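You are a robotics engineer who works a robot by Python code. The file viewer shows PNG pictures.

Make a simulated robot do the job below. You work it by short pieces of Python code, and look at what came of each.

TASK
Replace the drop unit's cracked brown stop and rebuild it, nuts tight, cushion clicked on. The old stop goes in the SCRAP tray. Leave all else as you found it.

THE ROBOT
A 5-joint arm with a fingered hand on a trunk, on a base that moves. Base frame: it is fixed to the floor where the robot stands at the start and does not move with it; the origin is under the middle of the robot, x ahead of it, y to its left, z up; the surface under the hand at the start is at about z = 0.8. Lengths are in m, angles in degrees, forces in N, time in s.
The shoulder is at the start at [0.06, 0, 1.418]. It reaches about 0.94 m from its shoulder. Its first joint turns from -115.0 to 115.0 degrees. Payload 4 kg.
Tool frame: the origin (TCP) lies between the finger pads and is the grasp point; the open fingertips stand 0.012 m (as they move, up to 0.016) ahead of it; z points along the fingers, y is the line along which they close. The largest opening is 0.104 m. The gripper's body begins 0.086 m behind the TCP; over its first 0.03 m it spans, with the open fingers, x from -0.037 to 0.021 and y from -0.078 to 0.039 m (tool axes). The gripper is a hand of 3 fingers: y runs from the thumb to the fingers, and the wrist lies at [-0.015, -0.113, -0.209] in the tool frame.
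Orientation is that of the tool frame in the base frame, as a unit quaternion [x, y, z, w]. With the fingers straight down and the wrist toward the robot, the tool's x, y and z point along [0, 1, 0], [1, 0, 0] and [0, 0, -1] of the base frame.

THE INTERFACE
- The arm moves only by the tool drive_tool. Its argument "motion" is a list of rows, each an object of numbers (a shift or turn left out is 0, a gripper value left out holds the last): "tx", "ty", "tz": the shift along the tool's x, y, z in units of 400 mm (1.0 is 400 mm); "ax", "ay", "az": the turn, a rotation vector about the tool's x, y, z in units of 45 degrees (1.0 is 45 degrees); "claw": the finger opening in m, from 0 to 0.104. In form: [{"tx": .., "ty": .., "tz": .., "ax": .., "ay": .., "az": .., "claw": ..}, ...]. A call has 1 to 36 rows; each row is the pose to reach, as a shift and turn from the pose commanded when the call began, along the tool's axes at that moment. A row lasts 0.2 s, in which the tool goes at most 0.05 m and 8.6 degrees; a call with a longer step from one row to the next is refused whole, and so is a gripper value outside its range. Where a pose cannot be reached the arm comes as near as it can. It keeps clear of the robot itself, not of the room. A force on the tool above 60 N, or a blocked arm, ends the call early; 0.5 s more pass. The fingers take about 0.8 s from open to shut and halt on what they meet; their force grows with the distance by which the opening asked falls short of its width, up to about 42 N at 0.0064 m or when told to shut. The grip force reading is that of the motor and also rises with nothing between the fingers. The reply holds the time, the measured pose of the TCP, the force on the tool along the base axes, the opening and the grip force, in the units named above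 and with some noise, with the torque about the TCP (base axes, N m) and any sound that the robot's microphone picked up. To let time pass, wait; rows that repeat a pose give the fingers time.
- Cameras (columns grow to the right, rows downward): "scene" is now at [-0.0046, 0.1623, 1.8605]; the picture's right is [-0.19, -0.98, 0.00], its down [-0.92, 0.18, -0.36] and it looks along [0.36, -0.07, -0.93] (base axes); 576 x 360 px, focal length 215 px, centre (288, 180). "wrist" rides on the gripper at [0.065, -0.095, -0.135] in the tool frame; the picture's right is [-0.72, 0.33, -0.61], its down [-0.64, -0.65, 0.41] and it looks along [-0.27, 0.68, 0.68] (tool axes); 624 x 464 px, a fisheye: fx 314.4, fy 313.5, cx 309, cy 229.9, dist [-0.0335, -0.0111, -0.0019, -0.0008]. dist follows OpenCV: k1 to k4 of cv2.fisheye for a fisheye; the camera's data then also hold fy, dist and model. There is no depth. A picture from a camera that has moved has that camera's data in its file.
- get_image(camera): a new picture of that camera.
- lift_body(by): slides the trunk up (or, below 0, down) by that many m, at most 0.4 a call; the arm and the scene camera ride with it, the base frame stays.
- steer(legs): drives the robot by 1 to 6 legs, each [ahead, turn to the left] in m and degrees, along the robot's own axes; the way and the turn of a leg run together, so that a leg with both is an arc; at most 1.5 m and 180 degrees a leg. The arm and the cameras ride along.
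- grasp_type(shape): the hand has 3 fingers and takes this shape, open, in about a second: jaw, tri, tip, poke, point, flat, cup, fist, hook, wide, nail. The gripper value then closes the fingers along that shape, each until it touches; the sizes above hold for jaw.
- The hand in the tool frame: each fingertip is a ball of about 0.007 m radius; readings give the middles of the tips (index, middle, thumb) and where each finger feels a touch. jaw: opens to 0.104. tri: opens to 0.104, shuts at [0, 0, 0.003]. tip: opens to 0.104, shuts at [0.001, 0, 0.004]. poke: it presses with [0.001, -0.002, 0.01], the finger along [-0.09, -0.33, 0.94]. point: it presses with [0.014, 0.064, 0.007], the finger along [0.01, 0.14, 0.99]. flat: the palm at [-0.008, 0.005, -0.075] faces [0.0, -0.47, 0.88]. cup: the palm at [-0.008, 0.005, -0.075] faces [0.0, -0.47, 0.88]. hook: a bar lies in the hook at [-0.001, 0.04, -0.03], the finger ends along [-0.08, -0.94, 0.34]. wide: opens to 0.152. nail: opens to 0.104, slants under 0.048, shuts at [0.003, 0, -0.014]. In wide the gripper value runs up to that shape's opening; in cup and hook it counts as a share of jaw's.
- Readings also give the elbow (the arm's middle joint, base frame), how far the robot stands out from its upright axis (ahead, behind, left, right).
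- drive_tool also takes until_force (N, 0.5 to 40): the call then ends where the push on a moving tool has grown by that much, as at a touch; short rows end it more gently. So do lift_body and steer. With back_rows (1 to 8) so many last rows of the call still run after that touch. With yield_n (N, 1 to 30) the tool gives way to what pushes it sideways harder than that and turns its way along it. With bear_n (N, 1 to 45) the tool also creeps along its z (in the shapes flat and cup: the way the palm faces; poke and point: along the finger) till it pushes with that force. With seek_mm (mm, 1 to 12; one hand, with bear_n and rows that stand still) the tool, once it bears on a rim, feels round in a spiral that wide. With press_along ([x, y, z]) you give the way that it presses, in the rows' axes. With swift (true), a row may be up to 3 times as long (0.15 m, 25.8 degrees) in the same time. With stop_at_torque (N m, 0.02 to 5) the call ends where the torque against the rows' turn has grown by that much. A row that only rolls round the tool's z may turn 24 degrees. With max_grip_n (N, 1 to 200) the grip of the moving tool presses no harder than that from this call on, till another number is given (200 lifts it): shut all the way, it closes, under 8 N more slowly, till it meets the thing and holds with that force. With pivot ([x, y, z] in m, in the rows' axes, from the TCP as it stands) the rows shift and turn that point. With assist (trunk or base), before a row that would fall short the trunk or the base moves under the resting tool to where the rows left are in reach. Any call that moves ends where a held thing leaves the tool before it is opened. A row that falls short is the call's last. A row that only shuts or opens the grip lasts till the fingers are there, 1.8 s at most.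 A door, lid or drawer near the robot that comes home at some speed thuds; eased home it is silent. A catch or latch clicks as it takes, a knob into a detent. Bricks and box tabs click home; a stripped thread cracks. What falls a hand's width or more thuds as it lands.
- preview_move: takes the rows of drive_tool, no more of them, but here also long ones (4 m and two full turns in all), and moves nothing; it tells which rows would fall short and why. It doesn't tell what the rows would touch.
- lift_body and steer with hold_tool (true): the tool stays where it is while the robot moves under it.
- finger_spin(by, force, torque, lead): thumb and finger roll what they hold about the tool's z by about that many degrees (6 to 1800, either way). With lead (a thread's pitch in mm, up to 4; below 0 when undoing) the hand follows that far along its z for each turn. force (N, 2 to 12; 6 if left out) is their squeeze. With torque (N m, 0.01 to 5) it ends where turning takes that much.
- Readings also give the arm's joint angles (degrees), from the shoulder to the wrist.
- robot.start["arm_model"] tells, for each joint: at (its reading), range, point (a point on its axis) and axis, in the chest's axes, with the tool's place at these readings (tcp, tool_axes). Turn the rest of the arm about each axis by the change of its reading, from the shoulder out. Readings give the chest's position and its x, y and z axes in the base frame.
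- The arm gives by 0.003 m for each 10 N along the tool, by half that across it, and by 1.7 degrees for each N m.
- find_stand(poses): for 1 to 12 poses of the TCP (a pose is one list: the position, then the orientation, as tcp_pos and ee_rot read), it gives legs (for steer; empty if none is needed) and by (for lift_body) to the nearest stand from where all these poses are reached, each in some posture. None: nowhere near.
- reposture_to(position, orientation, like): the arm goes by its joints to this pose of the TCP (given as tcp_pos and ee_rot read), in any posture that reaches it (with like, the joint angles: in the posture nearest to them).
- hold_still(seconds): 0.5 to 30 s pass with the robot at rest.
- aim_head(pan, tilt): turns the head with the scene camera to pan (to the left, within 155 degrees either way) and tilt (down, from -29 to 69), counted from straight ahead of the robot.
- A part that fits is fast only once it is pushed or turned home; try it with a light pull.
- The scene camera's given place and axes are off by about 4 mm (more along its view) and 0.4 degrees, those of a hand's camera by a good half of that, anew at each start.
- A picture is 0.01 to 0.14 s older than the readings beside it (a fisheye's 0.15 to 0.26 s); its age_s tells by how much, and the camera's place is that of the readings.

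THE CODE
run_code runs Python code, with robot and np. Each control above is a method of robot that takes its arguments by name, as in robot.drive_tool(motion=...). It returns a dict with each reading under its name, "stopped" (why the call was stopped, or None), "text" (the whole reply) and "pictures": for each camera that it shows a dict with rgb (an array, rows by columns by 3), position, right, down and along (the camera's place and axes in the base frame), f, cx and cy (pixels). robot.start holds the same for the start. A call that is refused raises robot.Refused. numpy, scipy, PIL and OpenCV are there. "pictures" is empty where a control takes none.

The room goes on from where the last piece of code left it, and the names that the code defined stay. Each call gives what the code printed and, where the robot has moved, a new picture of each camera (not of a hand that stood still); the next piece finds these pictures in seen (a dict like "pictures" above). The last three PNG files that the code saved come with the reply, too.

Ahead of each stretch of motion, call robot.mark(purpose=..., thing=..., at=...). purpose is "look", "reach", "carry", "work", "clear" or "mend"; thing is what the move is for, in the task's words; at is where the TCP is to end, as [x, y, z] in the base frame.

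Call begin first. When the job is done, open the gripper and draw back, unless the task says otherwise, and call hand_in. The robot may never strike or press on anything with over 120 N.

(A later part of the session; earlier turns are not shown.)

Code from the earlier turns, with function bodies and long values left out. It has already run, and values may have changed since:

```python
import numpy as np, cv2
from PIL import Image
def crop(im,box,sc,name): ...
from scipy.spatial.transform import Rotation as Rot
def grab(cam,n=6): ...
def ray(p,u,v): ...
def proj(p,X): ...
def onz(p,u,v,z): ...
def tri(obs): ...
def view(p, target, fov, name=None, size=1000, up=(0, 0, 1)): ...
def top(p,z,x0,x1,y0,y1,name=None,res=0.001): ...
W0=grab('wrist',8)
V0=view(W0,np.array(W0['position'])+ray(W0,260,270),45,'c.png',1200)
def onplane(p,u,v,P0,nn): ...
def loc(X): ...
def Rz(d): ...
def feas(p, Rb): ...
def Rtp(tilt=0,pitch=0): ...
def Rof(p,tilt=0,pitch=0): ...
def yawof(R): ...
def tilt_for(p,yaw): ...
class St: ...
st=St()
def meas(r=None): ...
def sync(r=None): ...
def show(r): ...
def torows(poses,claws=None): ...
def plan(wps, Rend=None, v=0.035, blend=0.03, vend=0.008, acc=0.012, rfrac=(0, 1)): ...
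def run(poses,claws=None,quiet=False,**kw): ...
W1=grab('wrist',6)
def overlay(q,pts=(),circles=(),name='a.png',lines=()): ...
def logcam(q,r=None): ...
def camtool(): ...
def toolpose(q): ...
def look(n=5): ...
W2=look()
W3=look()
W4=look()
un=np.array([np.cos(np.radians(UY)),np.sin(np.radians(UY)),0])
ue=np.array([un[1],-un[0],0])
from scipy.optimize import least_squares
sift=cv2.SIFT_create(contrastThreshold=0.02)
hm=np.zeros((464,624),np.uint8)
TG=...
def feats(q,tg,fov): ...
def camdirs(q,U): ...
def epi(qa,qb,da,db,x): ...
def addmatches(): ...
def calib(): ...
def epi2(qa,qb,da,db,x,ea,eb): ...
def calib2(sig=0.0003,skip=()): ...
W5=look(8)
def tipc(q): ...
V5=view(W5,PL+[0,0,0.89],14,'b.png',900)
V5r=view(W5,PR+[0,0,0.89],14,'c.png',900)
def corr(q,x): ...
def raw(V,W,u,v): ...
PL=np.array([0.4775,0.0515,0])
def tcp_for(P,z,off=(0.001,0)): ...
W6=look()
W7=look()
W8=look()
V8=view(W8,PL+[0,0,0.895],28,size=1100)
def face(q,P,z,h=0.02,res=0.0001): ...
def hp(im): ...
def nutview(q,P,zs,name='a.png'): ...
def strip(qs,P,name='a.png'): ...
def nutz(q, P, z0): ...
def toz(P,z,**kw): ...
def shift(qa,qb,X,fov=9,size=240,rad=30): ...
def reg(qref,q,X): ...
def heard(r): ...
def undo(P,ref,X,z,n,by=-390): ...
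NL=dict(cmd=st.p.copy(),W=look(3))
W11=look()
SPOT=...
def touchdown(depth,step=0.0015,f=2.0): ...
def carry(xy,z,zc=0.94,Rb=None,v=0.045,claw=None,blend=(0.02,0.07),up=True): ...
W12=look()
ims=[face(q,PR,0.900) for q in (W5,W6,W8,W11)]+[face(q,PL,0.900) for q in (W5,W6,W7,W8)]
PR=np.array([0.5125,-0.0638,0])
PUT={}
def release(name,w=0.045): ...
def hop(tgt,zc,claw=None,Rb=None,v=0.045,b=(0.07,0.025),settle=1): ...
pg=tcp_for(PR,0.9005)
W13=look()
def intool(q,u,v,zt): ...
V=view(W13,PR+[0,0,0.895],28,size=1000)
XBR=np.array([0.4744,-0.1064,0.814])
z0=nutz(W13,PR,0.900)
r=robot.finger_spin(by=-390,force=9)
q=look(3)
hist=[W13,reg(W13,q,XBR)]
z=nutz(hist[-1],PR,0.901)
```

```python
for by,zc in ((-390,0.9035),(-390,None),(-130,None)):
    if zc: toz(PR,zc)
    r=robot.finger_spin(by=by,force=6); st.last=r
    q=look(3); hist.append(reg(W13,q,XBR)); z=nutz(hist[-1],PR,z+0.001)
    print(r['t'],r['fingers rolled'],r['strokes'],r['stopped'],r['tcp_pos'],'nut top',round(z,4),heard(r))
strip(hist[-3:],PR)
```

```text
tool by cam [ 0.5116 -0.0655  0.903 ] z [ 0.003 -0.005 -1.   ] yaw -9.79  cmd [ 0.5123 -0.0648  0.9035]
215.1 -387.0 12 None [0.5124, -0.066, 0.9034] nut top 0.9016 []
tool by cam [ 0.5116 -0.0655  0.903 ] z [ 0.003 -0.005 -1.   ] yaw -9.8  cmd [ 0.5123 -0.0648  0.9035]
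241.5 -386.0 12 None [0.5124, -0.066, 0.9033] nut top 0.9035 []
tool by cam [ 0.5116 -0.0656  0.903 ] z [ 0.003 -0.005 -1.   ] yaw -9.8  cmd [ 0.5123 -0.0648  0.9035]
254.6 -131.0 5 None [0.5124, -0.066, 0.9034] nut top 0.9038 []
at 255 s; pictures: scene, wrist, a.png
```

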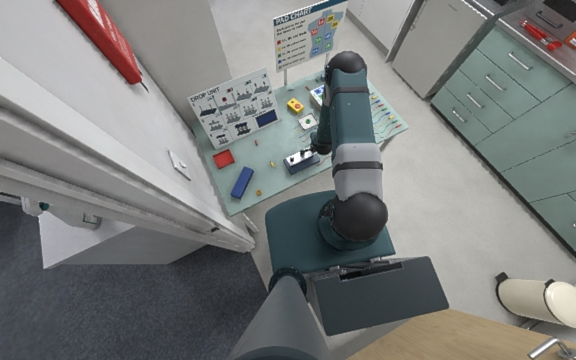

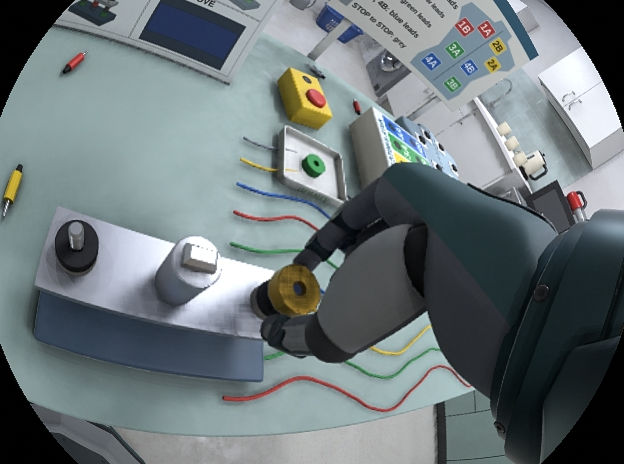

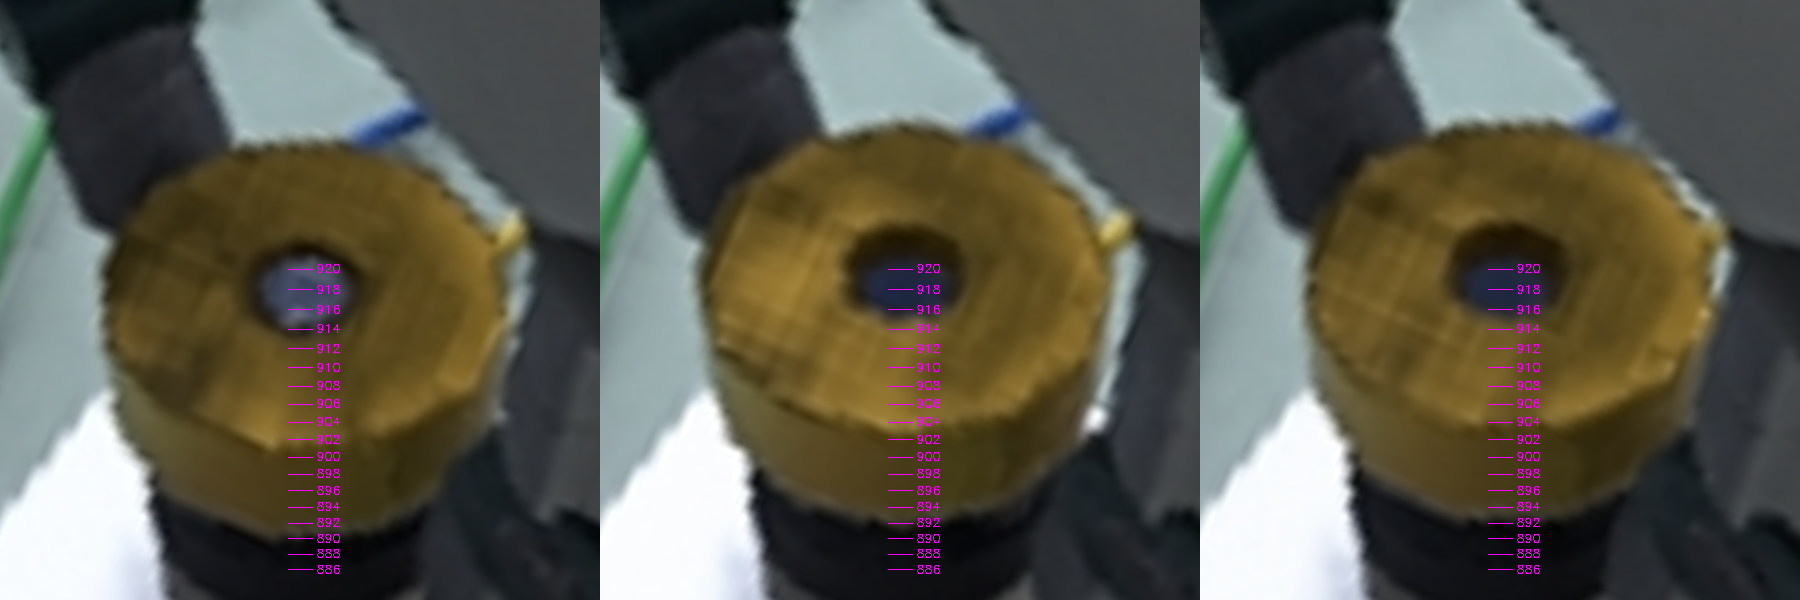

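```python
def grip(f):
    r=run([(st.p,st.R)],[0.0],max_grip_n=f); return r
def liftoff(h,f=6,first=(0.003,0.007)):
    ds=list(first)+list(np.arange(first[-1]+0.005,h-0.001,0.005))+[h]
    p0=st.p.copy(); return run([(p0+[0,0,d],st.R) for d in ds],until_force=f)
robot.mark(purpose='carry',thing='right nut',at=[*SPOT['nutR'],0.812])
r=grip(10); NR=dict(cmd=st.p.copy(),W=look(3))
r=liftoff(0.014,5)
assert not r['stopped'] and r['grasp_force']>5 and r['gripper_width']>0.015
r=hop([*SPOT['nutR'],0.819],0.96,b=(0.03,0.09),settle=0)
r=touchdown(0.012)
W14=look(3)
V=view(W14,st.p,28,'a.png',size=700)
```

```text
t 255.8 p [ 0.5125 -0.0659  0.9032] z [ 0.004 -0.005 -1.   ] yaw -9.8 F [-0.3, 0.4, -1.3] T [0.03, 0.05, 0.01] w 0.0236 g 10.5 stop None
   | mean force: [0.07, -0.12, 0.12]
   | fingertips: [[-0.0001, 0.0166, 0.0045], [-0.0073, -0.0044, -0.0534], [0.0004, -0.0197, 0.0026]]
   | touch: [[0.0017, 0.0129, 0.0014], -, [-0.0014, -0.0147, 0.0028]]
   | joints allow a turn about the tool's z of: [0.0, 0.0]
   err mm [ 0.2 -1.1 -0.3] deg [-0.26 -0.22  0.23]
tool by cam [ 0.5118 -0.0655  0.9028] z [ 0.003 -0.005 -1.   ] yaw -9.79  cmd [ 0.5123 -0.0648  0.9035]
t 257.6 p [ 0.5116 -0.0661  0.9175] z [ 0.002 -0.006 -1.   ] yaw -9.8 F [-0.8, 0.1, 0.2] T [0.0, -0.03, 0.0] w 0.0014 g 0.1 stop stopped in row 4: the held thing left the tool; the commanded pose is now the measured one
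   | fingertips: [[0.0007, 0.0076, 0.0035], [-0.0088, -0.005, -0.0484], [0.0001, -0.0095, 0.0027]]
   | joints allow a turn about the tool's z of: [0.0, 0.0]
   | stopped in row 4: the held thing left the tool; the commanded pose is now the measured one
   err mm [-0.7 -1.3  0. ] deg [-0.34 -0.13  0.23]
Traceback (most recent call last):
  File "code33", line 9, in <module>
    assert not r['stopped'] and r['grasp_force']>5 and r['gripper_width']>0.015
           ^^^^^^^^^^^^^^^^^^^^^^^^^^^^^^^^^^^^^^^^^^^^^^^^^^^^^^^^^^^^^^^^^^^^
AssertionError
at 258 s; pictures: scene, wrist
```

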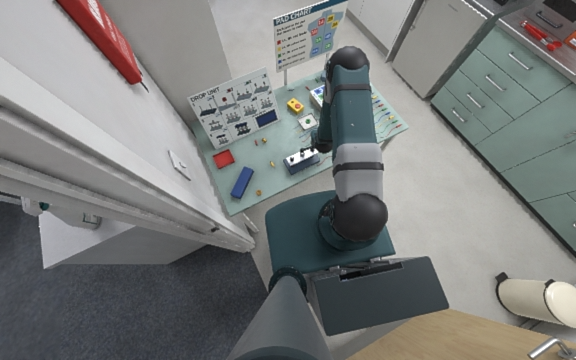

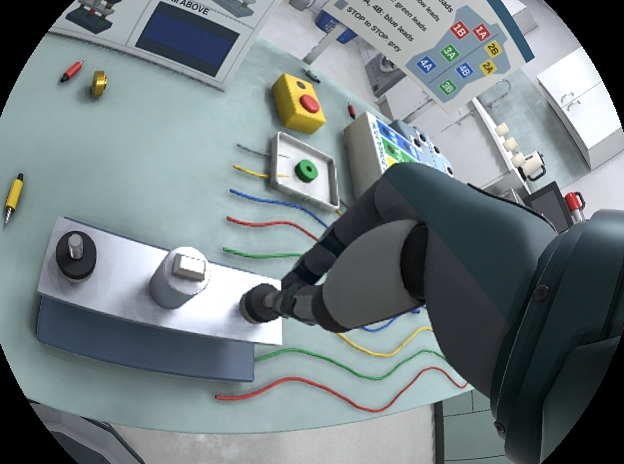

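```python
qa=look(3); r=robot.hold_still(seconds=1.0); st.last=r; show(r); W15=look(6); S15=grab('scene',6)
view(qa,[0.65,0.17,0.81],25,'a.png',size=700)
V15=view(W15,[0.65,0.17,0.81],25,'b.png',size=1000)
a=view(NR['W'],NR['W']['tp'],22,size=700)['rgb']; b=view(NL['W'],NL['W']['tp'],22,size=700)['rgb']
Image.fromarray(np.hstack([b,a])).save('c.png')
```

```text
tool by cam [ 0.5109 -0.0679  0.9173] z [ 0.002 -0.004 -1.   ] yaw -9.9  cmd [ 0.5116 -0.0661  0.9175]
t 259.1 p [ 0.5114 -0.066   0.918 ] z [ 0.002 -0.006 -1.   ] yaw -9.8 F [0.3, 0.1, 2.2] T [0.02, -0.01, 0.02] w 0.0 g 7.5 stop None
   | mean force: [0.16, -0.37, 0.77]
   | fingertips: [[0.0013, 0.0032, 0.0036], [-0.009, -0.0048, -0.0527], [-0.0011, -0.0069, 0.0033]]
tool by cam [ 0.5106 -0.0677  0.9175] z [ 0.002 -0.004 -1.   ] yaw -9.89  cmd [ 0.5116 -0.0661  0.9175]
at 259 s; pictures: scene, wrist, a.png, b.png, c.png
```

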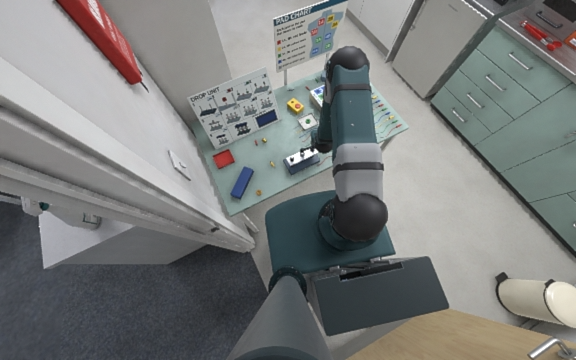

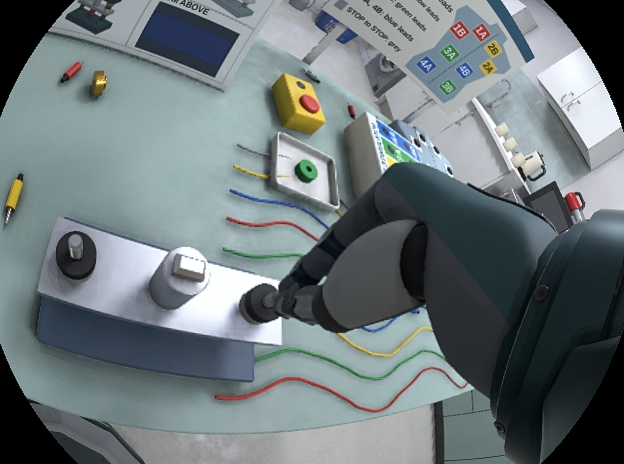

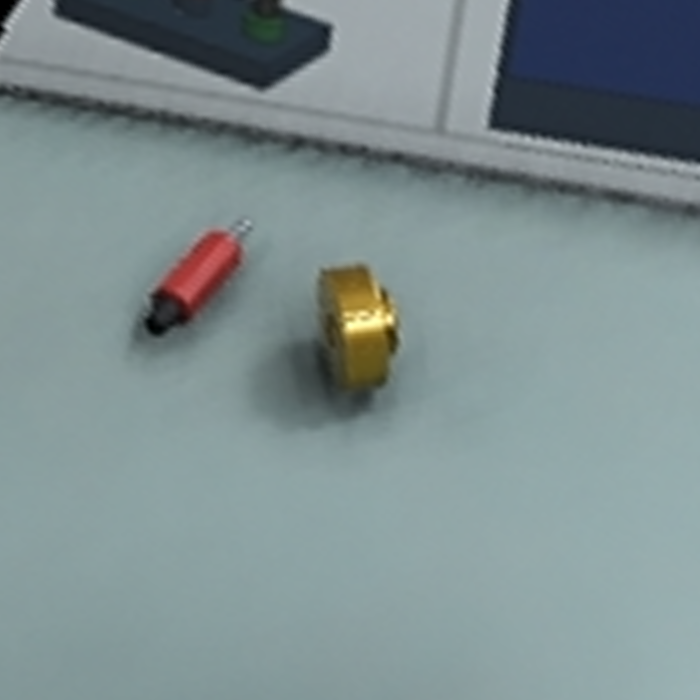

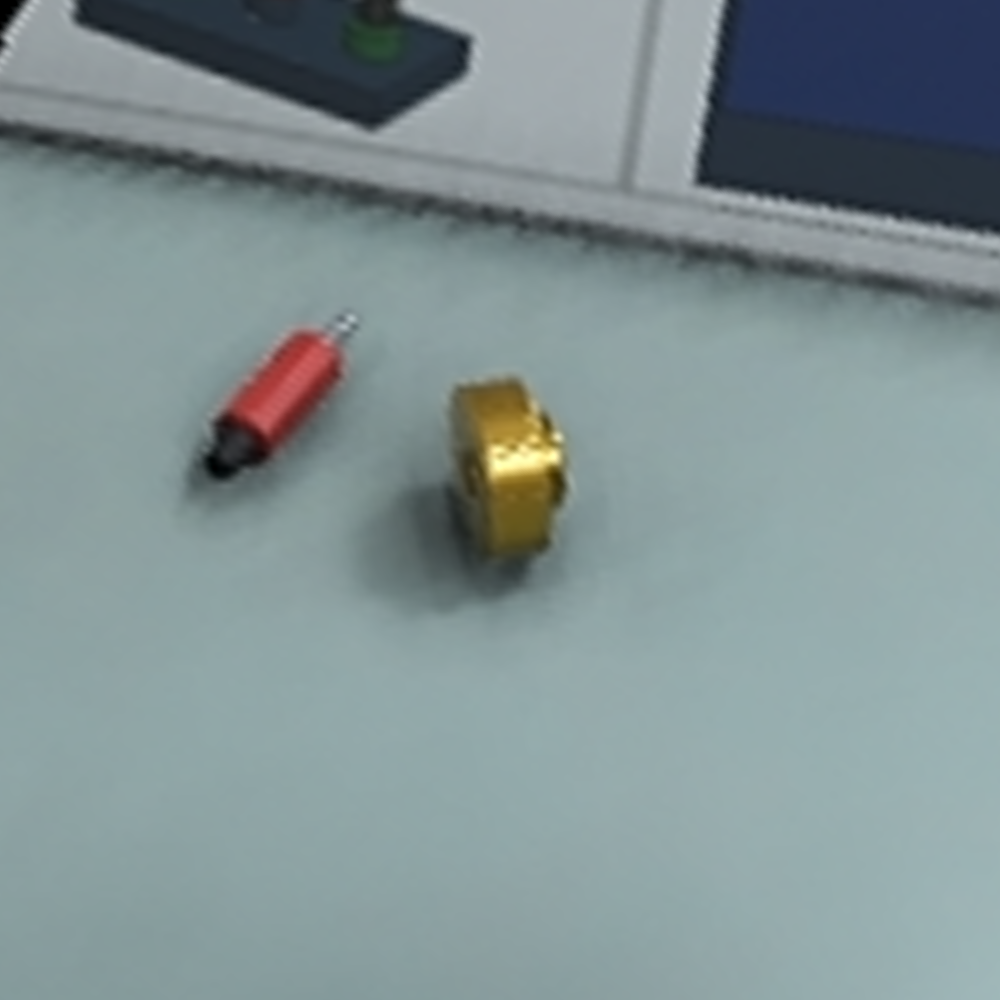

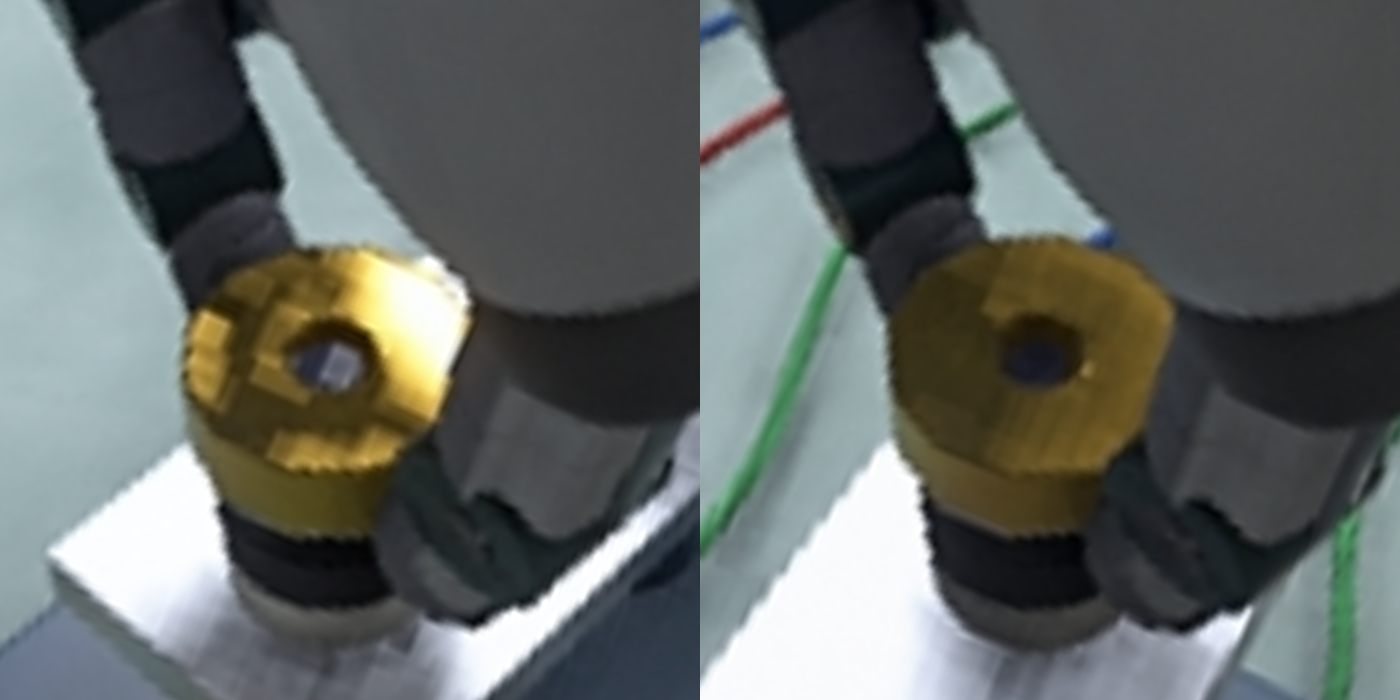

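```python
NP=onz(V15,503,468,0.8143); print('nut',NP)
print('tri',tri([(V15,503,468),(S15,264.5,141.5)]))
im=top(W15,0.8,0.45,0.85,-0.2,0.35,None,0.0005)
for x in np.arange(0.45,0.851,0.05): cv2.line(im,(0,int((0.85-x)/0.0005)),(1100,int((0.85-x)/0.0005)),(255,0,255),1); cv2.putText(im,'%.2f'%x,(2,int((0.85-x)/0.0005)-3),0,0.5,(255,0,255))
for y in np.arange(-0.2,0.351,0.05): cv2.line(im,(int((0.35-y)/0.0005),0),(int((0.35-y)/0.0005),800),(255,0,255),1); cv2.putText(im,'%.2f'%y,(int((0.35-y)/0.0005)+2,14),0,0.5,(255,0,255))
Image.fromarray(im).save('a.png')
out=[]
for th in (40,47,54):
    V=view(W15,NP,9,size=500); ax=np.array([np.sin(np.radians(th)),-np.cos(np.radians(th)),0])
    out.append(overlay(V,circles=[(NP-ax*0.0055,0.0145,ax),(NP+ax*0.0055,0.0145,ax),(NP+ax*0.0095,0.008,ax)],name='b.png'))
Image.fromarray(np.hstack(out)).save('b.png')
```

```text
nut [0.6526706  0.17128942 0.8143    ]
tri (array([0.64744284, 0.16936551, 0.81760724]), [array([-9. ,  6.4]), array([ 0.1, -0.3])])
at 259 s; pictures: a.png, b.png
```

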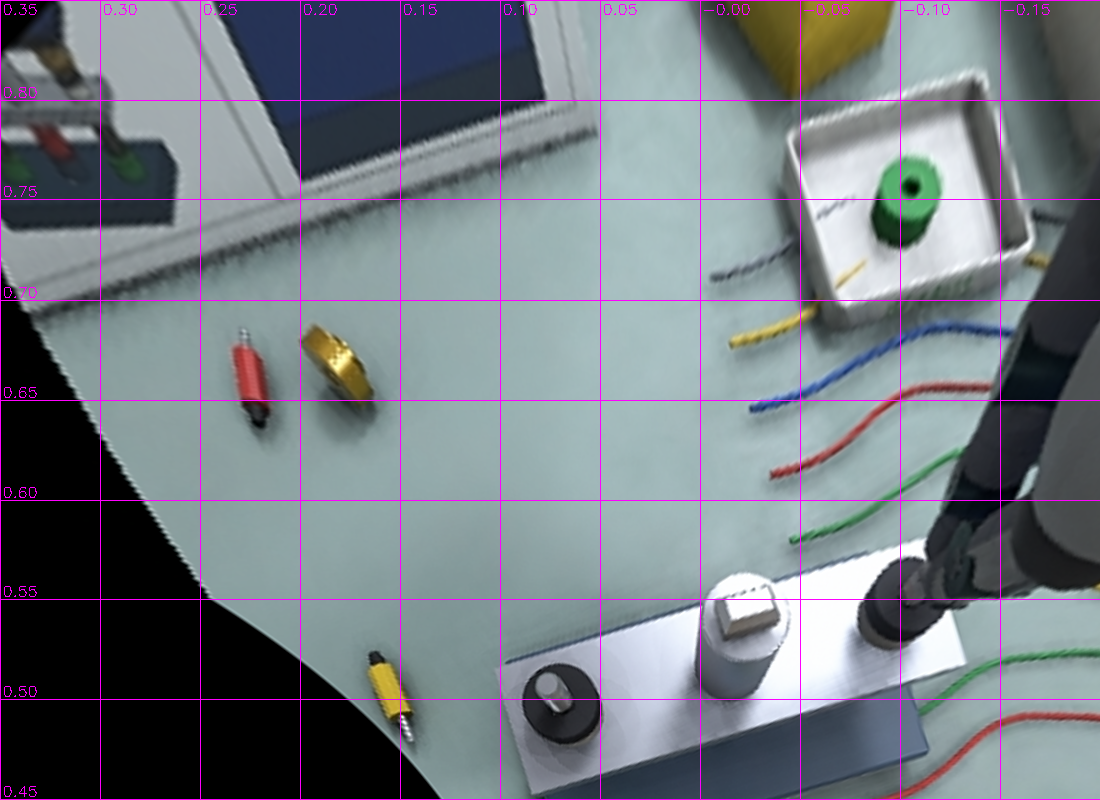

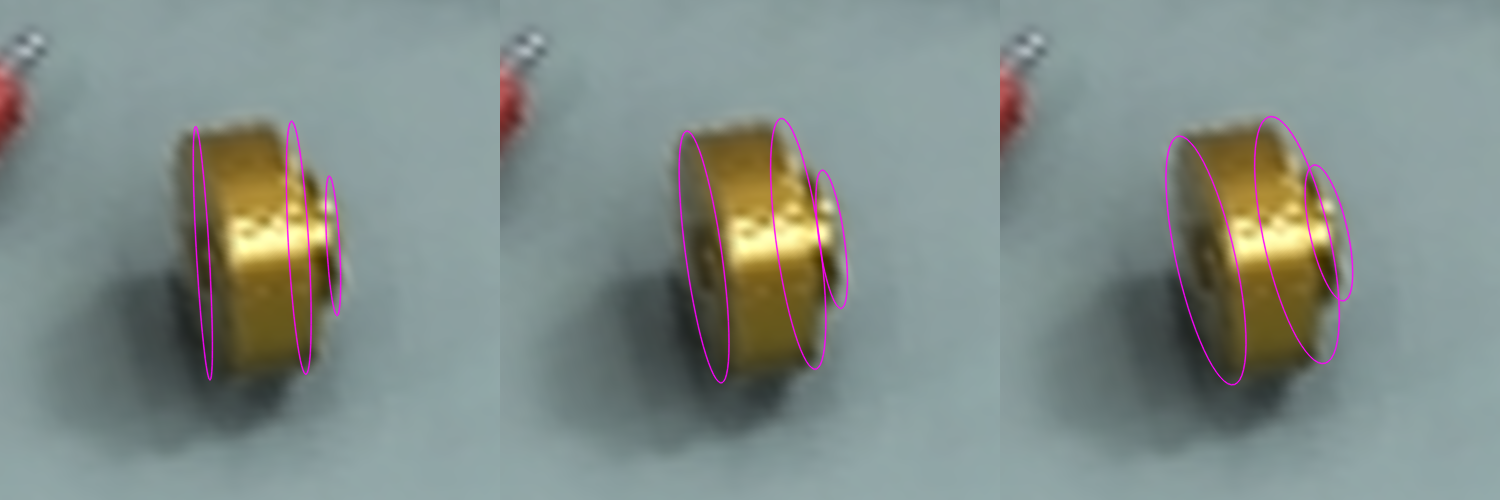

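```python
NP=np.array([0.6522,0.1715,0.8143]); dd=np.array([np.sin(np.radians(48)),-np.cos(np.radians(48)),0]); dp=np.array([-dd[1],dd[0],0])
Rn=Rof(NP); tipoff=Rn@np.array([0.001,0.004,0])
p_start=NP-0.023*dd+0.001*dp-tipoff; p_start[2]=0.829
robot.mark(purpose='mend',thing='right nut',at=list(p_start))
st.R=Rof(st.p)
r=hop(p_start+[0,0,0.017],0.96,claw=0.003,b=(0.03,0.08),settle=2)
W16=look(4)
V=view(W16,NP+[0,0,0.012],26,size=1000)
overlay(V,circles=tipc(W16)+[(NP-dd*0.0055,0.0145,dd),(NP+dd*0.0055,0.0145,dd)],name='a.png');
```

```text
t 262.3 p [0.6341 0.1867 0.8448] z [-0.001 -0.004 -1.   ] yaw 17.0 F [0.5, 0.4, 0.2] T [0.0, 0.03, 0.01] w 0.0033 g 0.0 stop None
   | mean force: [0.01, -0.21, 0.43]
   | fingertips: [[0.0007, 0.0096, 0.0041], [-0.0087, -0.0036, -0.0471], [0.0001, -0.0096, 0.0034]]
   | joints allow a turn about the tool's z of: [0.0, 0.0]
   err mm [ 1.9  1.1 -1.2] deg [-0.25  0.05  0.46]
tool by cam [0.6345 0.1867 0.8454] z [-0.001 -0.004 -1.   ] yaw 16.87  cmd [0.6322 0.1856 0.846 ]
at 262 s; pictures: scene, wrist, a.png
```

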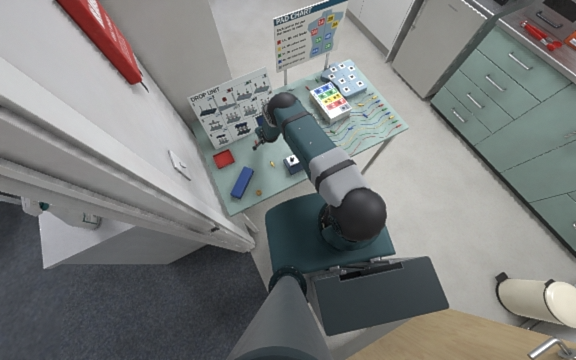

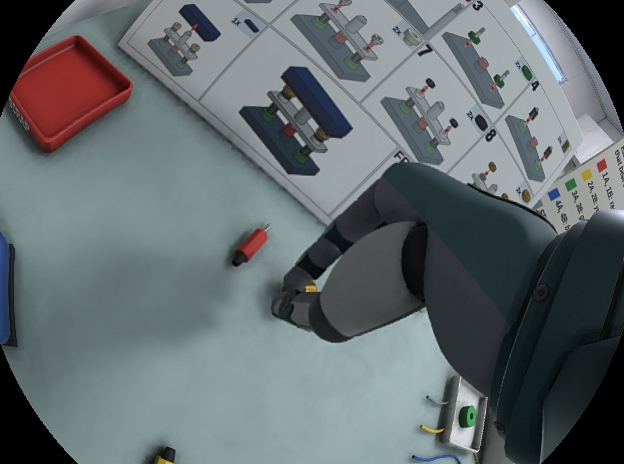

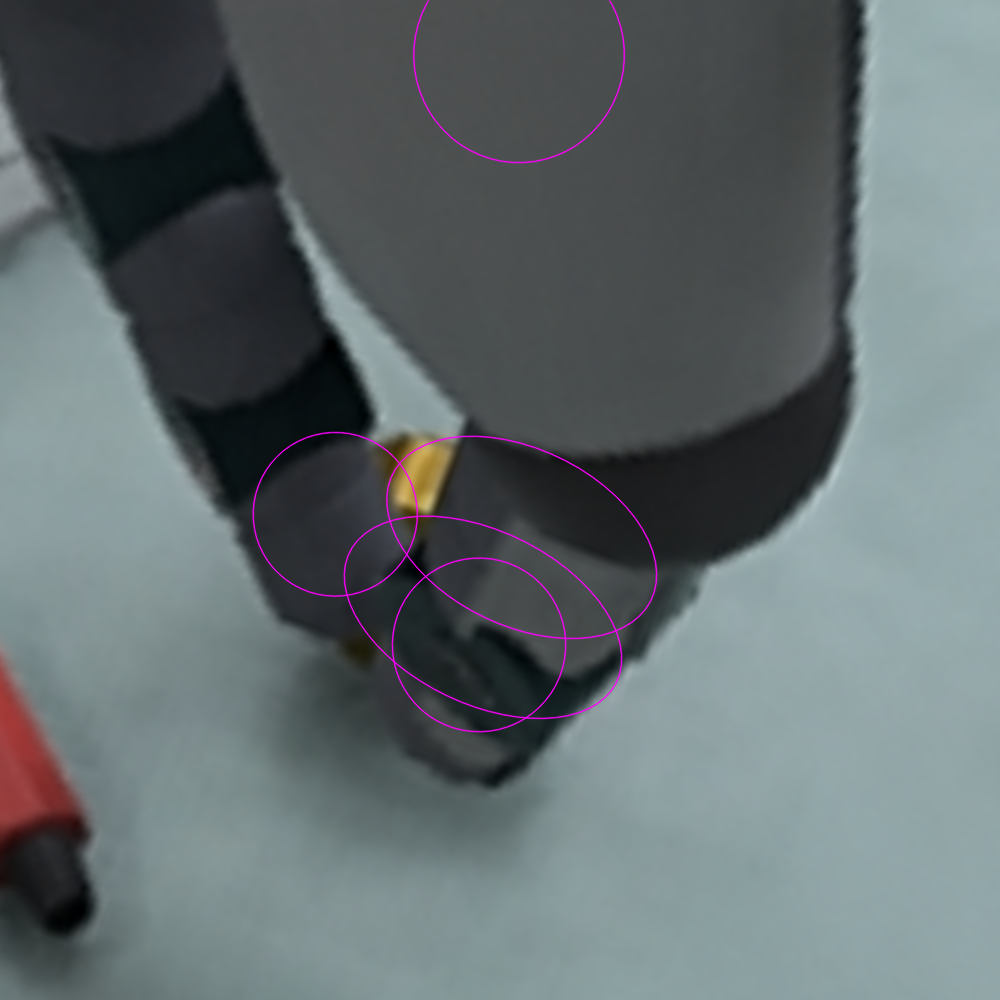

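```python
p1=p_start-0.0065*dp-0.002*dd
pts=[st.p+(p1-st.p)*np.array([0.8,0.8,0.4]),p1+[0,0,0.002],p1+0.003*dd]+[p1+s*dd for s in (0.006,0.009,0.012,0.015,0.018,0.021)]
pts+=[p1+0.021*dd+[0,0,0.004],p1+0.019*dd+[0,0,0.02],p1+0.012*dd+[0,0,0.045],p1+0.0*dd+[0,0,0.065],p1+0.0*dd+[0,0,0.065]]
ps=[(p,Rof(p)) for p in pts]
r=run(ps,[0.003]*11+[0.05]*3)
W17=look(4)
V17=view(W17,NP+0.015*dd,30,'a.png',size=1000)
```

```text
t 265.5 p [0.6247 0.1838 0.8919] z [ 0.002 -0.001 -1.   ] yaw 16.7 F [0.5, 0.1, -0.6] T [0.06, -0.04, -0.01] w 0.0488 g 0.0 stop None
   | fingertips: [[0.0, 0.0318, 0.0044], [-0.0087, -0.0036, -0.0471], [0.0001, -0.0323, 0.0032]]
   | joints allow a turn about the tool's z of: [0.0, 0.0]
   err mm [-1.6  1.6 -2.1] deg [-0.07 -0.09  0.3 ]
tool by cam [0.6251 0.183  0.8933] z [ 0.002 -0.002 -1.   ] yaw 16.82  cmd [0.6263 0.1822 0.894 ]
at 266 s; pictures: scene, wrist, a.png
```

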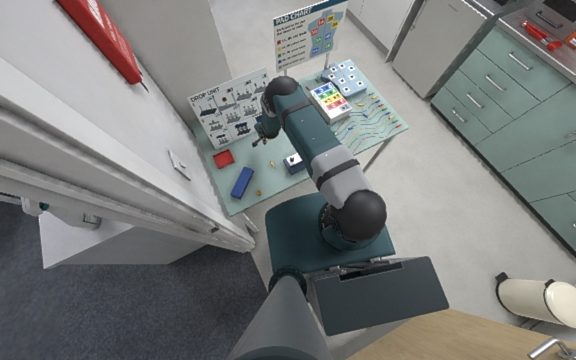

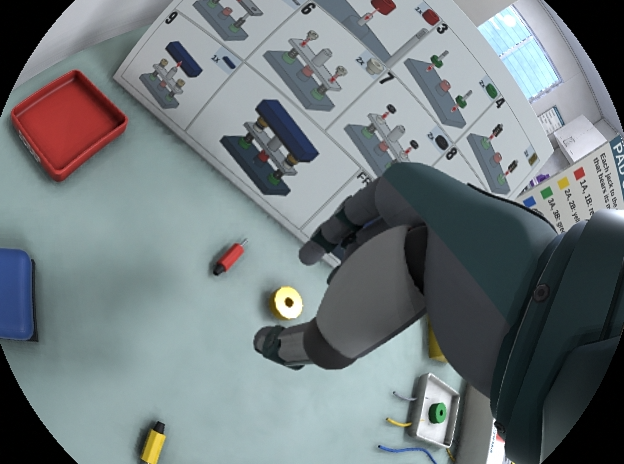

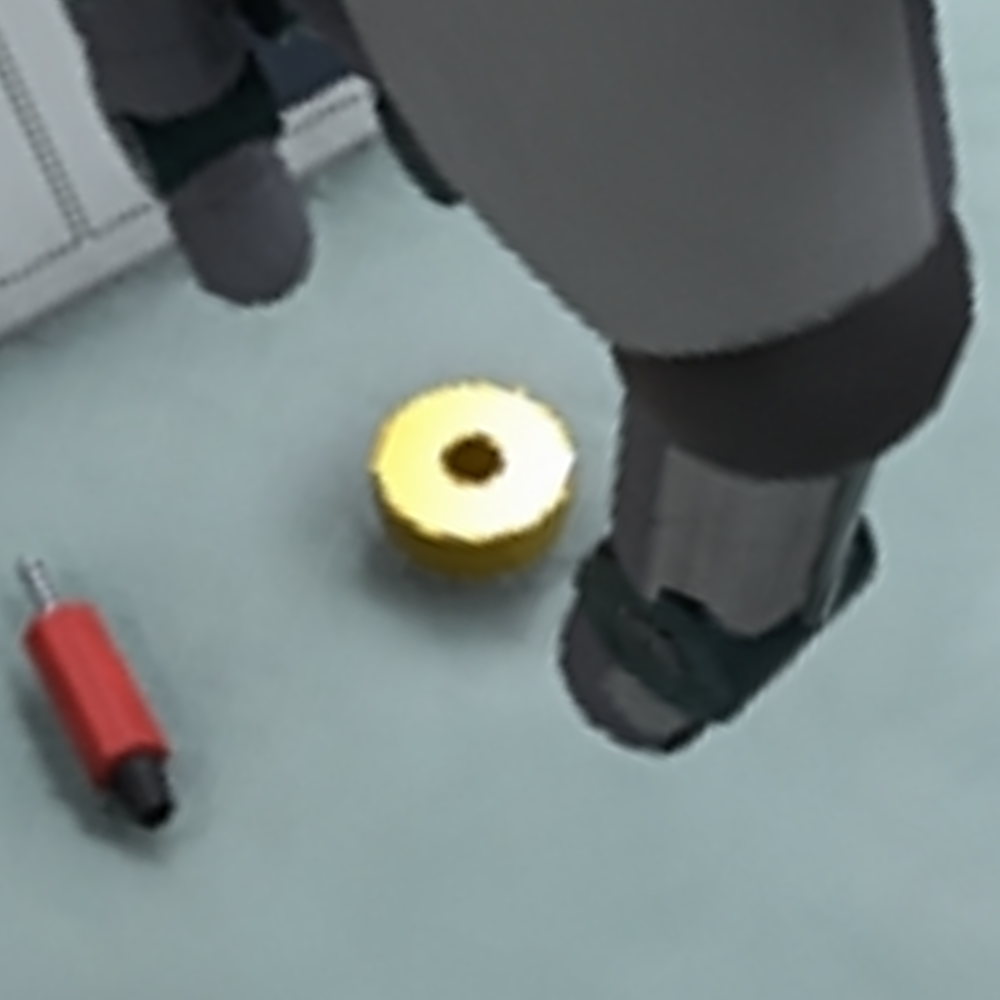

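```python
NRP=onz(V17,473,459,0.814); print('nutR',NRP)
def ruler(q,P,zc,rad,zs,fov=16,size=700,circles=()):
    V=view(q,np.array([P[0],P[1],zc]),fov,size=size); im=overlay(V,circles=circles,name='tmp.bmp')
    P=np.array([P[0],P[1],0]); d=P-q['position']; d[2]=0; d/=np.linalg.norm(d)
    for z in zs:
        u=proj(V,P+[0,0,z]-d*rad); cv2.line(im,(int(u[0])-12,int(round(u[1]))),(int(u[0])+12,int(round(u[1]))),(255,0,255),1)
        cv2.putText(im,'%d'%round(z*1000),(int(u[0])+16,int(u[1])+4),cv2.FONT_HERSHEY_SIMPLEX,0.4,(255,0,255),1)
    return im
zs=np.arange(0.864,0.9061,0.002)
Image.fromarray(np.hstack([ruler(q,PL,0.885,0.0125,zs,fov=f,size=640,circles=[(PL+[0,0,0.8865],0.0125)]) for q,f in ((W0,11),(W11,16),(W13,20))])).save('a.png')
view(W17,W17['position']+ray(W17,325,55),26,'b.png',size=900)
view(W16,W16['position']+ray(W16,295,120),30,'c.png',size=900);
```

```text
nutR [0.67189249 0.16241676 0.814     ]
at 266 s; pictures: a.png, b.png, c.png
```

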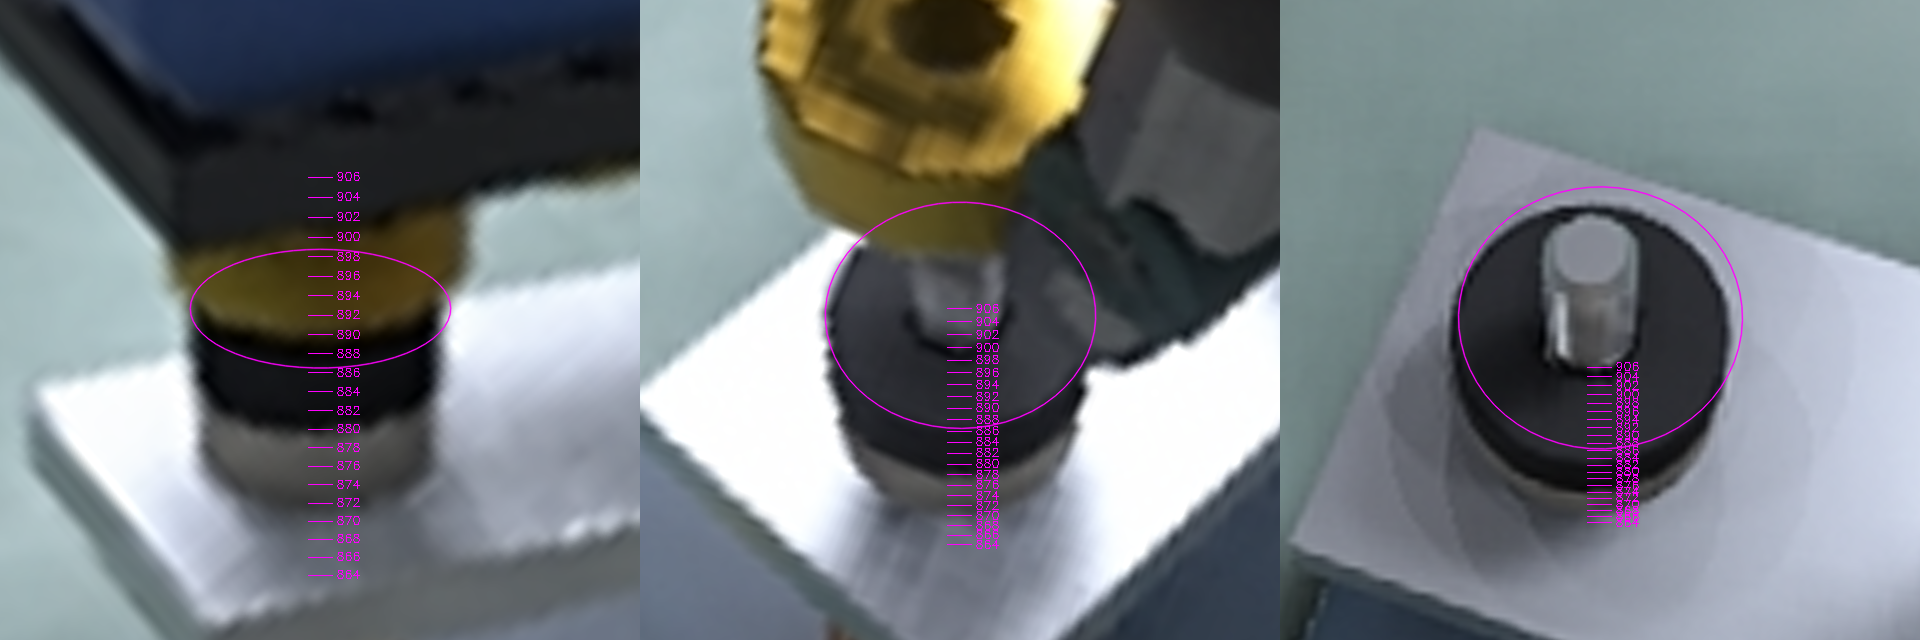

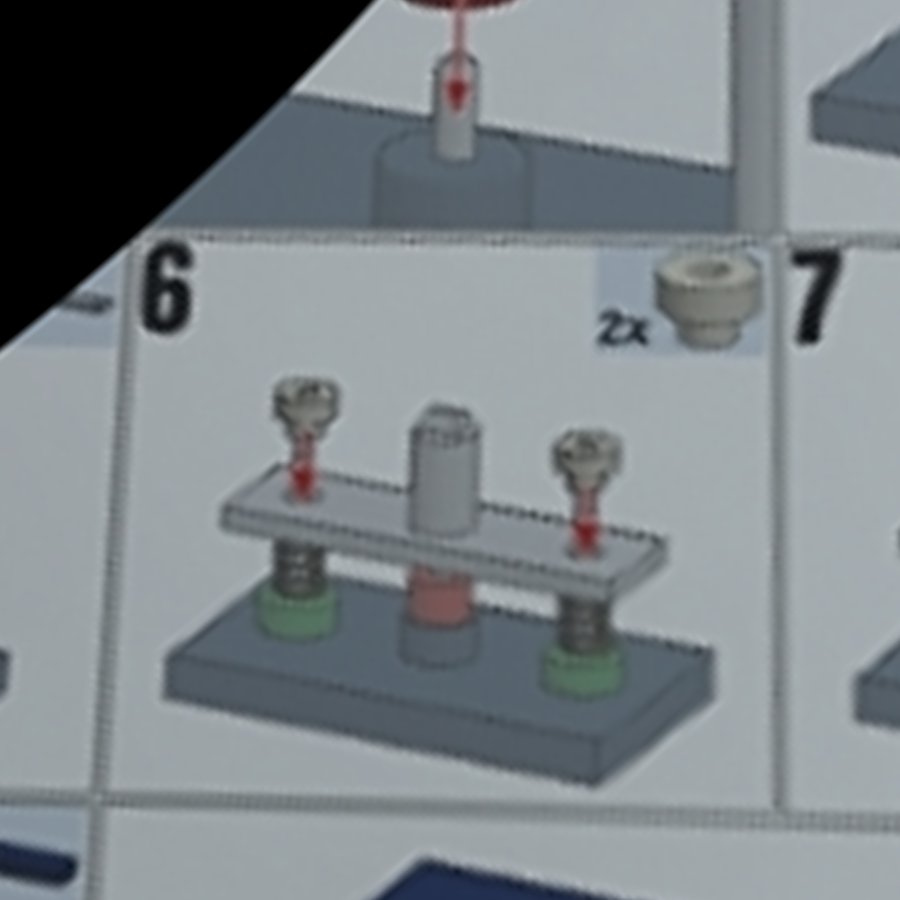

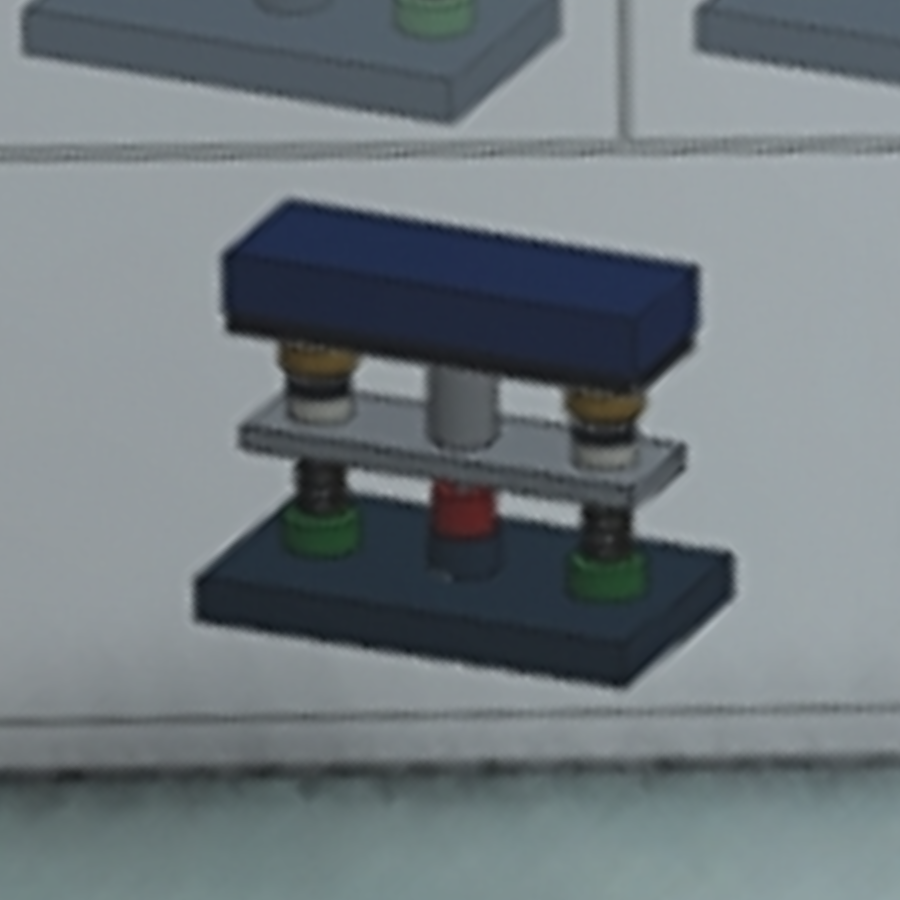

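```python
VIEWS=[W0,W2,W5,W8,W11,W12,W13,W15,W16,W17,W4,W1,W3]
W0['r']=robot.start
for q in VIEWS:
    if 'r' not in q: print('no r')
# board plane from two views
Vb0=view(W0,[0.72,0.25,0.9],55,size=700)
FE={};MT={}
def planeview(q,O,a,b,w,h,res):
    U,Vv=np.meshgrid(np.arange(0,w,res),np.arange(0,h,res)); P=O+U[...,None]*a+Vv[...,None]*b
    m=proj(q,P).astype(np.float32); return cv2.remap(q['rgb'],m[...,0],m[...,1],cv2.INTER_CUBIC),m
# find the board's lean by matching W5 with W17
Ob=np.array([0.787,0.052,0.8]); best=[]
for lean in range(10,46,2):
    up=np.array([0,0,1.])*np.cos(np.radians(lean))+un*np.sin(np.radians(lean)); O=Ob-ue*0.41+up*0.31
    a,_=planeview(W5,O,ue,-up,0.41,0.31,0.002); b,_=planeview(W17,O,ue,-up,0.41,0.31,0.002)
    A=a[60:150,20:110].mean(2);B=b[60:150,20:110].mean(2); best.append((np.corrcoef(A.ravel(),B.ravel())[0,1],lean))
print(max(best)); lean=max(best)[1]
up=np.array([0,0,1.])*np.cos(np.radians(lean))+un*np.sin(np.radians(lean)); O=Ob-ue*0.41+up*0.31
PLN=[(O,ue,-up,0.41,0.31,0.0007),(np.array([0.85,0.5,0.805]),np.array([0,-1.,0]),np.array([-1.,0,0]),1.1,0.55,0.0008)]
def feats2(q,pl):
    im,m=planeview(q,*pl); kp,de=sift.detectAndCompute(cv2.cvtColor(im,cv2.COLOR_RGB2GRAY),None); out=[];ds=[];xy=[]
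    for k,d in zip(kp,de if de is not None else []):
        if k.size>16: continue
        u=cv2.getRectSubPix(m[...,0],(1,1),k.pt)[0,0],cv2.getRectSubPix(m[...,1],(1,1),k.pt)[0,0]
        if not(8<u[0]<616 and 8<u[1]<456) or hm[int(u[1]),int(u[0])] or np.hypot(u[0]-309,u[1]-230)>300: continue
        out.append(u); ds.append(d)
    return np.array(out),np.array(ds,np.float32)
for i,q in enumerate(VIEWS): FE[i]=[feats2(q,pl) for pl in PLN]+[feats(q,*t) for t in TG[2:4]]
addmatches(); print({k:len(v[0]) for k,v in MT.items() if v is not None and len(v[0])>12})
```

```text
no r
(np.float64(0.5471343391237873), 20)
{(0, 1): 206, (0, 2): 252, (0, 3): 212, (0, 4): 236, (0, 5): 266, (0, 6): 25, (0, 7): 23, (0, 8): 133, (0, 9): 150, (0, 10): 20, (0, 11): 217, (0, 12): 228, (1, 2): 440, (1, 3): 474, (1, 4): 442, (1, 5): 16, (1, 6): 46, (1, 7): 73, (1, 8): 117, (1, 9): 114, (1, 11): 563, (2, 3): 698, (2, 5): 84, (2, 6): 135, (2, 7): 156, (2, 8): 229, (2, 9): 220, (2, 10): 17, (2, 11): 552, (2, 12): 537, (3, 6): 167, (3, 7): 171, (3, 8): 125, (3, 9): 147, (3, 11): 426, (3, 12): 466, (4, 5): 43, (4, 6): 149, (4, 7): 212, (4, 8): 181, (4, 9): 175, (4, 11): 472, (4, 12): 556, (5, 8): 80, (5, 9): 92, (5, 11): 36, (5, 12): 36, (6, 11): 35, (6, 12): 31, (7, 9): 21, (7, 11): 48, (7, 12): 68, (8, 9): 417, (8, 11): 136, (8, 12): 136, (9, 11): 155, (9, 12): 137}
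at 266 s; pictures: none, as the robot has not moved
```

```python
def calib3(sig,minn=12):
    n=len(VIEWS); RC=[np.array([q['right'],q['down'],q['along']]).T for q in VIEWS]; PS=[q['position'] for q in VIEWS]
    prs=[(i,j,m[0][::max(1,len(m[0])//80)],m[1][::max(1,len(m[0])//80)]) for (i,j),m in MT.items() if m is not None and len(m[0])>=minn]
    def res(x):
        E=x[6:].reshape(n,6); dR=Rot.from_rotvec(x[3:6]).as_matrix()
        Rs=[Rot.from_rotvec(E[i,3:]).as_matrix()@RC[i]@dR for i in range(n)]; Os=[PS[i]+RC[i]@x[:3]+E[i,:3] for i in range(n)]
        out=[]
        for i,j,da,db in prs:
            a=da@Rs[i].T;b=db@Rs[j].T;t=Os[j]-Os[i];t/=np.linalg.norm(t);na=np.cross(t,a);nb=np.cross(t,b)
            e=314*np.sum(na*b,1)/np.sqrt(np.sum(na**2,1)+np.sum(nb**2,1))/0.25
            out.append(np.sign(e)*np.sqrt(np.log1p(e*e))*min(1,np.sqrt(15/len(e))))
        return np.concatenate(out+[x[:3]/0.002,x[3:6]/0.004,(E[:,:3]/np.array(sig)[:,None]).ravel(),E[:,3:].ravel()/0.001])
    s=least_squares(res,np.zeros(6+6*n),x_scale=0.001,max_nfev=40); cov=np.linalg.inv(s.jac.T@s.jac)
    print('cost',round(s.cost,1),len(s.fun),'t mm',np.round(s.x[:3]*1000,2),'r deg',np.round(np.degrees(s.x[3:6]),3),'sd',np.round(np.sqrt(np.diag(cov))[:6]*1000,2)); print(np.round(s.x[6:].reshape(n,6)*1000,1))
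    print('in tool',np.round(camtool()[1]@s.x[:3]*1000,2),camtool()[0])
    return s.x
XS=calib3([0.0006]*10+[0.001,0.002,0.002])
```

```text
cost 395.7 5170 t mm [ 3.38 -1.34 -1.94] r deg [-0.098 -0.157  0.256] sd [0.99 0.95 0.99 1.18 1.19 1.34]
[[-0.8 -0.1  0.3 -1.  -0.6  0.1]
 [ 0.7  0.3 -0.3 -0.1  0.1  1.4]
 [ 0.1 -0.6  0.2 -0.6 -0.5 -0.3]
 [-0.7  0.1 -0.   0.8  0.1  0.2]
 [ 0.1 -0.8 -0.9 -0.   0.9 -0.7]
 [ 0.4  0.3  0.3 -0.6 -0.6  0.3]
 [ 0.5 -0.   0.7  0.9  0.3  0.1]
 [ 0.6  0.7  0.1 -0.1  0.3  1.1]
 [ 0.  -0.1 -0.4  0.   0.5  0.4]
 [-0.6  0.3 -0.5 -0.1  0.1 -0.7]
 [ 0.3 -0.4  0.6 -0.2  0.5 -0.8]
 [-2.5 -0.3  4.2  1.9 -1.1 -2.7]
 [-0.7  0.9 -0.6 -0.9 -0.4  1.1]]
in tool [-1.05  0.65 -3.94] [ 0.06501971 -0.09538876 -0.13506045]
at 266 s; pictures: none, as the robot has not moved
```

```python
XC=XS[:6].copy()
def fix(q):
    o=corr(q,XC)
    for i,v in enumerate(VIEWS):
        if v is q:
            E=XS[6+6*i:12+6*i]; o['position']=o['position']+E[:3]; D=Rot.from_rotvec(E[3:]).as_matrix()
            for k in ('right','down','along'): o[k]=D@o[k]
    return o
F0,F5,F8,F11,F13,F15,F12,F17=[fix(q) for q in (W0,W5,W8,W11,W13,W15,W12,W17)]
Vt=view(W5,W5['tp']+[0,0,-0.02],45,size=1200)
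print('plate FL',tri([(F0,*raw(V0,W0,435,712)),(F5,*raw(Vt,W5,604,1022))]))
print('plate BL',tri([(F0,*raw(V0,W0,352,615)),(F5,*raw(Vt,W5,401,832))]))
print('nut L top',tri([(F5,*raw(V5,W5,415,398)),(F8,*raw(V8,W8,551,508))]))
Va=view(W13,PL+[0,0,0.885],20,size=640)
print('post L top',tri([(F13,*raw(Va,W13,310,252)),(F8,*raw(V8,W8,551,488)),]))
Vr=view(W13,PR+[0,0,0.895],28,size=1000)
print('nut R top',tri([(F5,*raw(V5r,W5,437,372)),(F13,*raw(Vr,W13,509,483))]))
print('plate BL 3',tri([(F0,*raw(V0,W0,352,615)),(F5,*raw(Vt,W5,401,832)),(F13,*raw(Va,W13,198,128))]))
ims=[]
for q in (F0,F5,F13,F17): ims.append(view(q,[0.487,0.146,0.806],8,size=450)['rgb'])
VP=[view(q,[0.487,0.146,0.806],8,size=450) for q in (F0,F5,F13,F17)]
VL=[view(q,[0.452,-0.12,0.803],8,size=450) for q in (F5,F8,F11,F13)]
Image.fromarray(np.vstack([np.hstack(ims),np.hstack([v['rgb'] for v in VL])])).save('a.png')
```

```text
plate FL (array([0.44744377, 0.06438913, 0.87321991]), [array([-0.5, -0.2]), array([0.6, 0.3])])
plate BL (array([0.49281327, 0.07802387, 0.87342035]), [array([-0.4, -0.2]), array([0.5, 0.3])])
nut L top (array([0.47581548, 0.05152117, 0.90519268]), [array([-0. , -0.1]), array([0., 0.])])
post L top (array([0.47705156, 0.0509847 , 0.9062229 ]), [array([-0.1,  0.3]), array([ 0.1, -0.3])])
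nut R top (array([ 0.5104896 , -0.06335442,  0.9046778 ]), [array([-0.1, -0.2]), array([0.2, 0.2])])
plate BL 3 (array([0.49323143, 0.07803664, 0.87322424]), [array([-0.4, -0.2]), array([0.7, 0. ]), array([-0.1,  0.5])])
at 266 s; pictures: a.png
```

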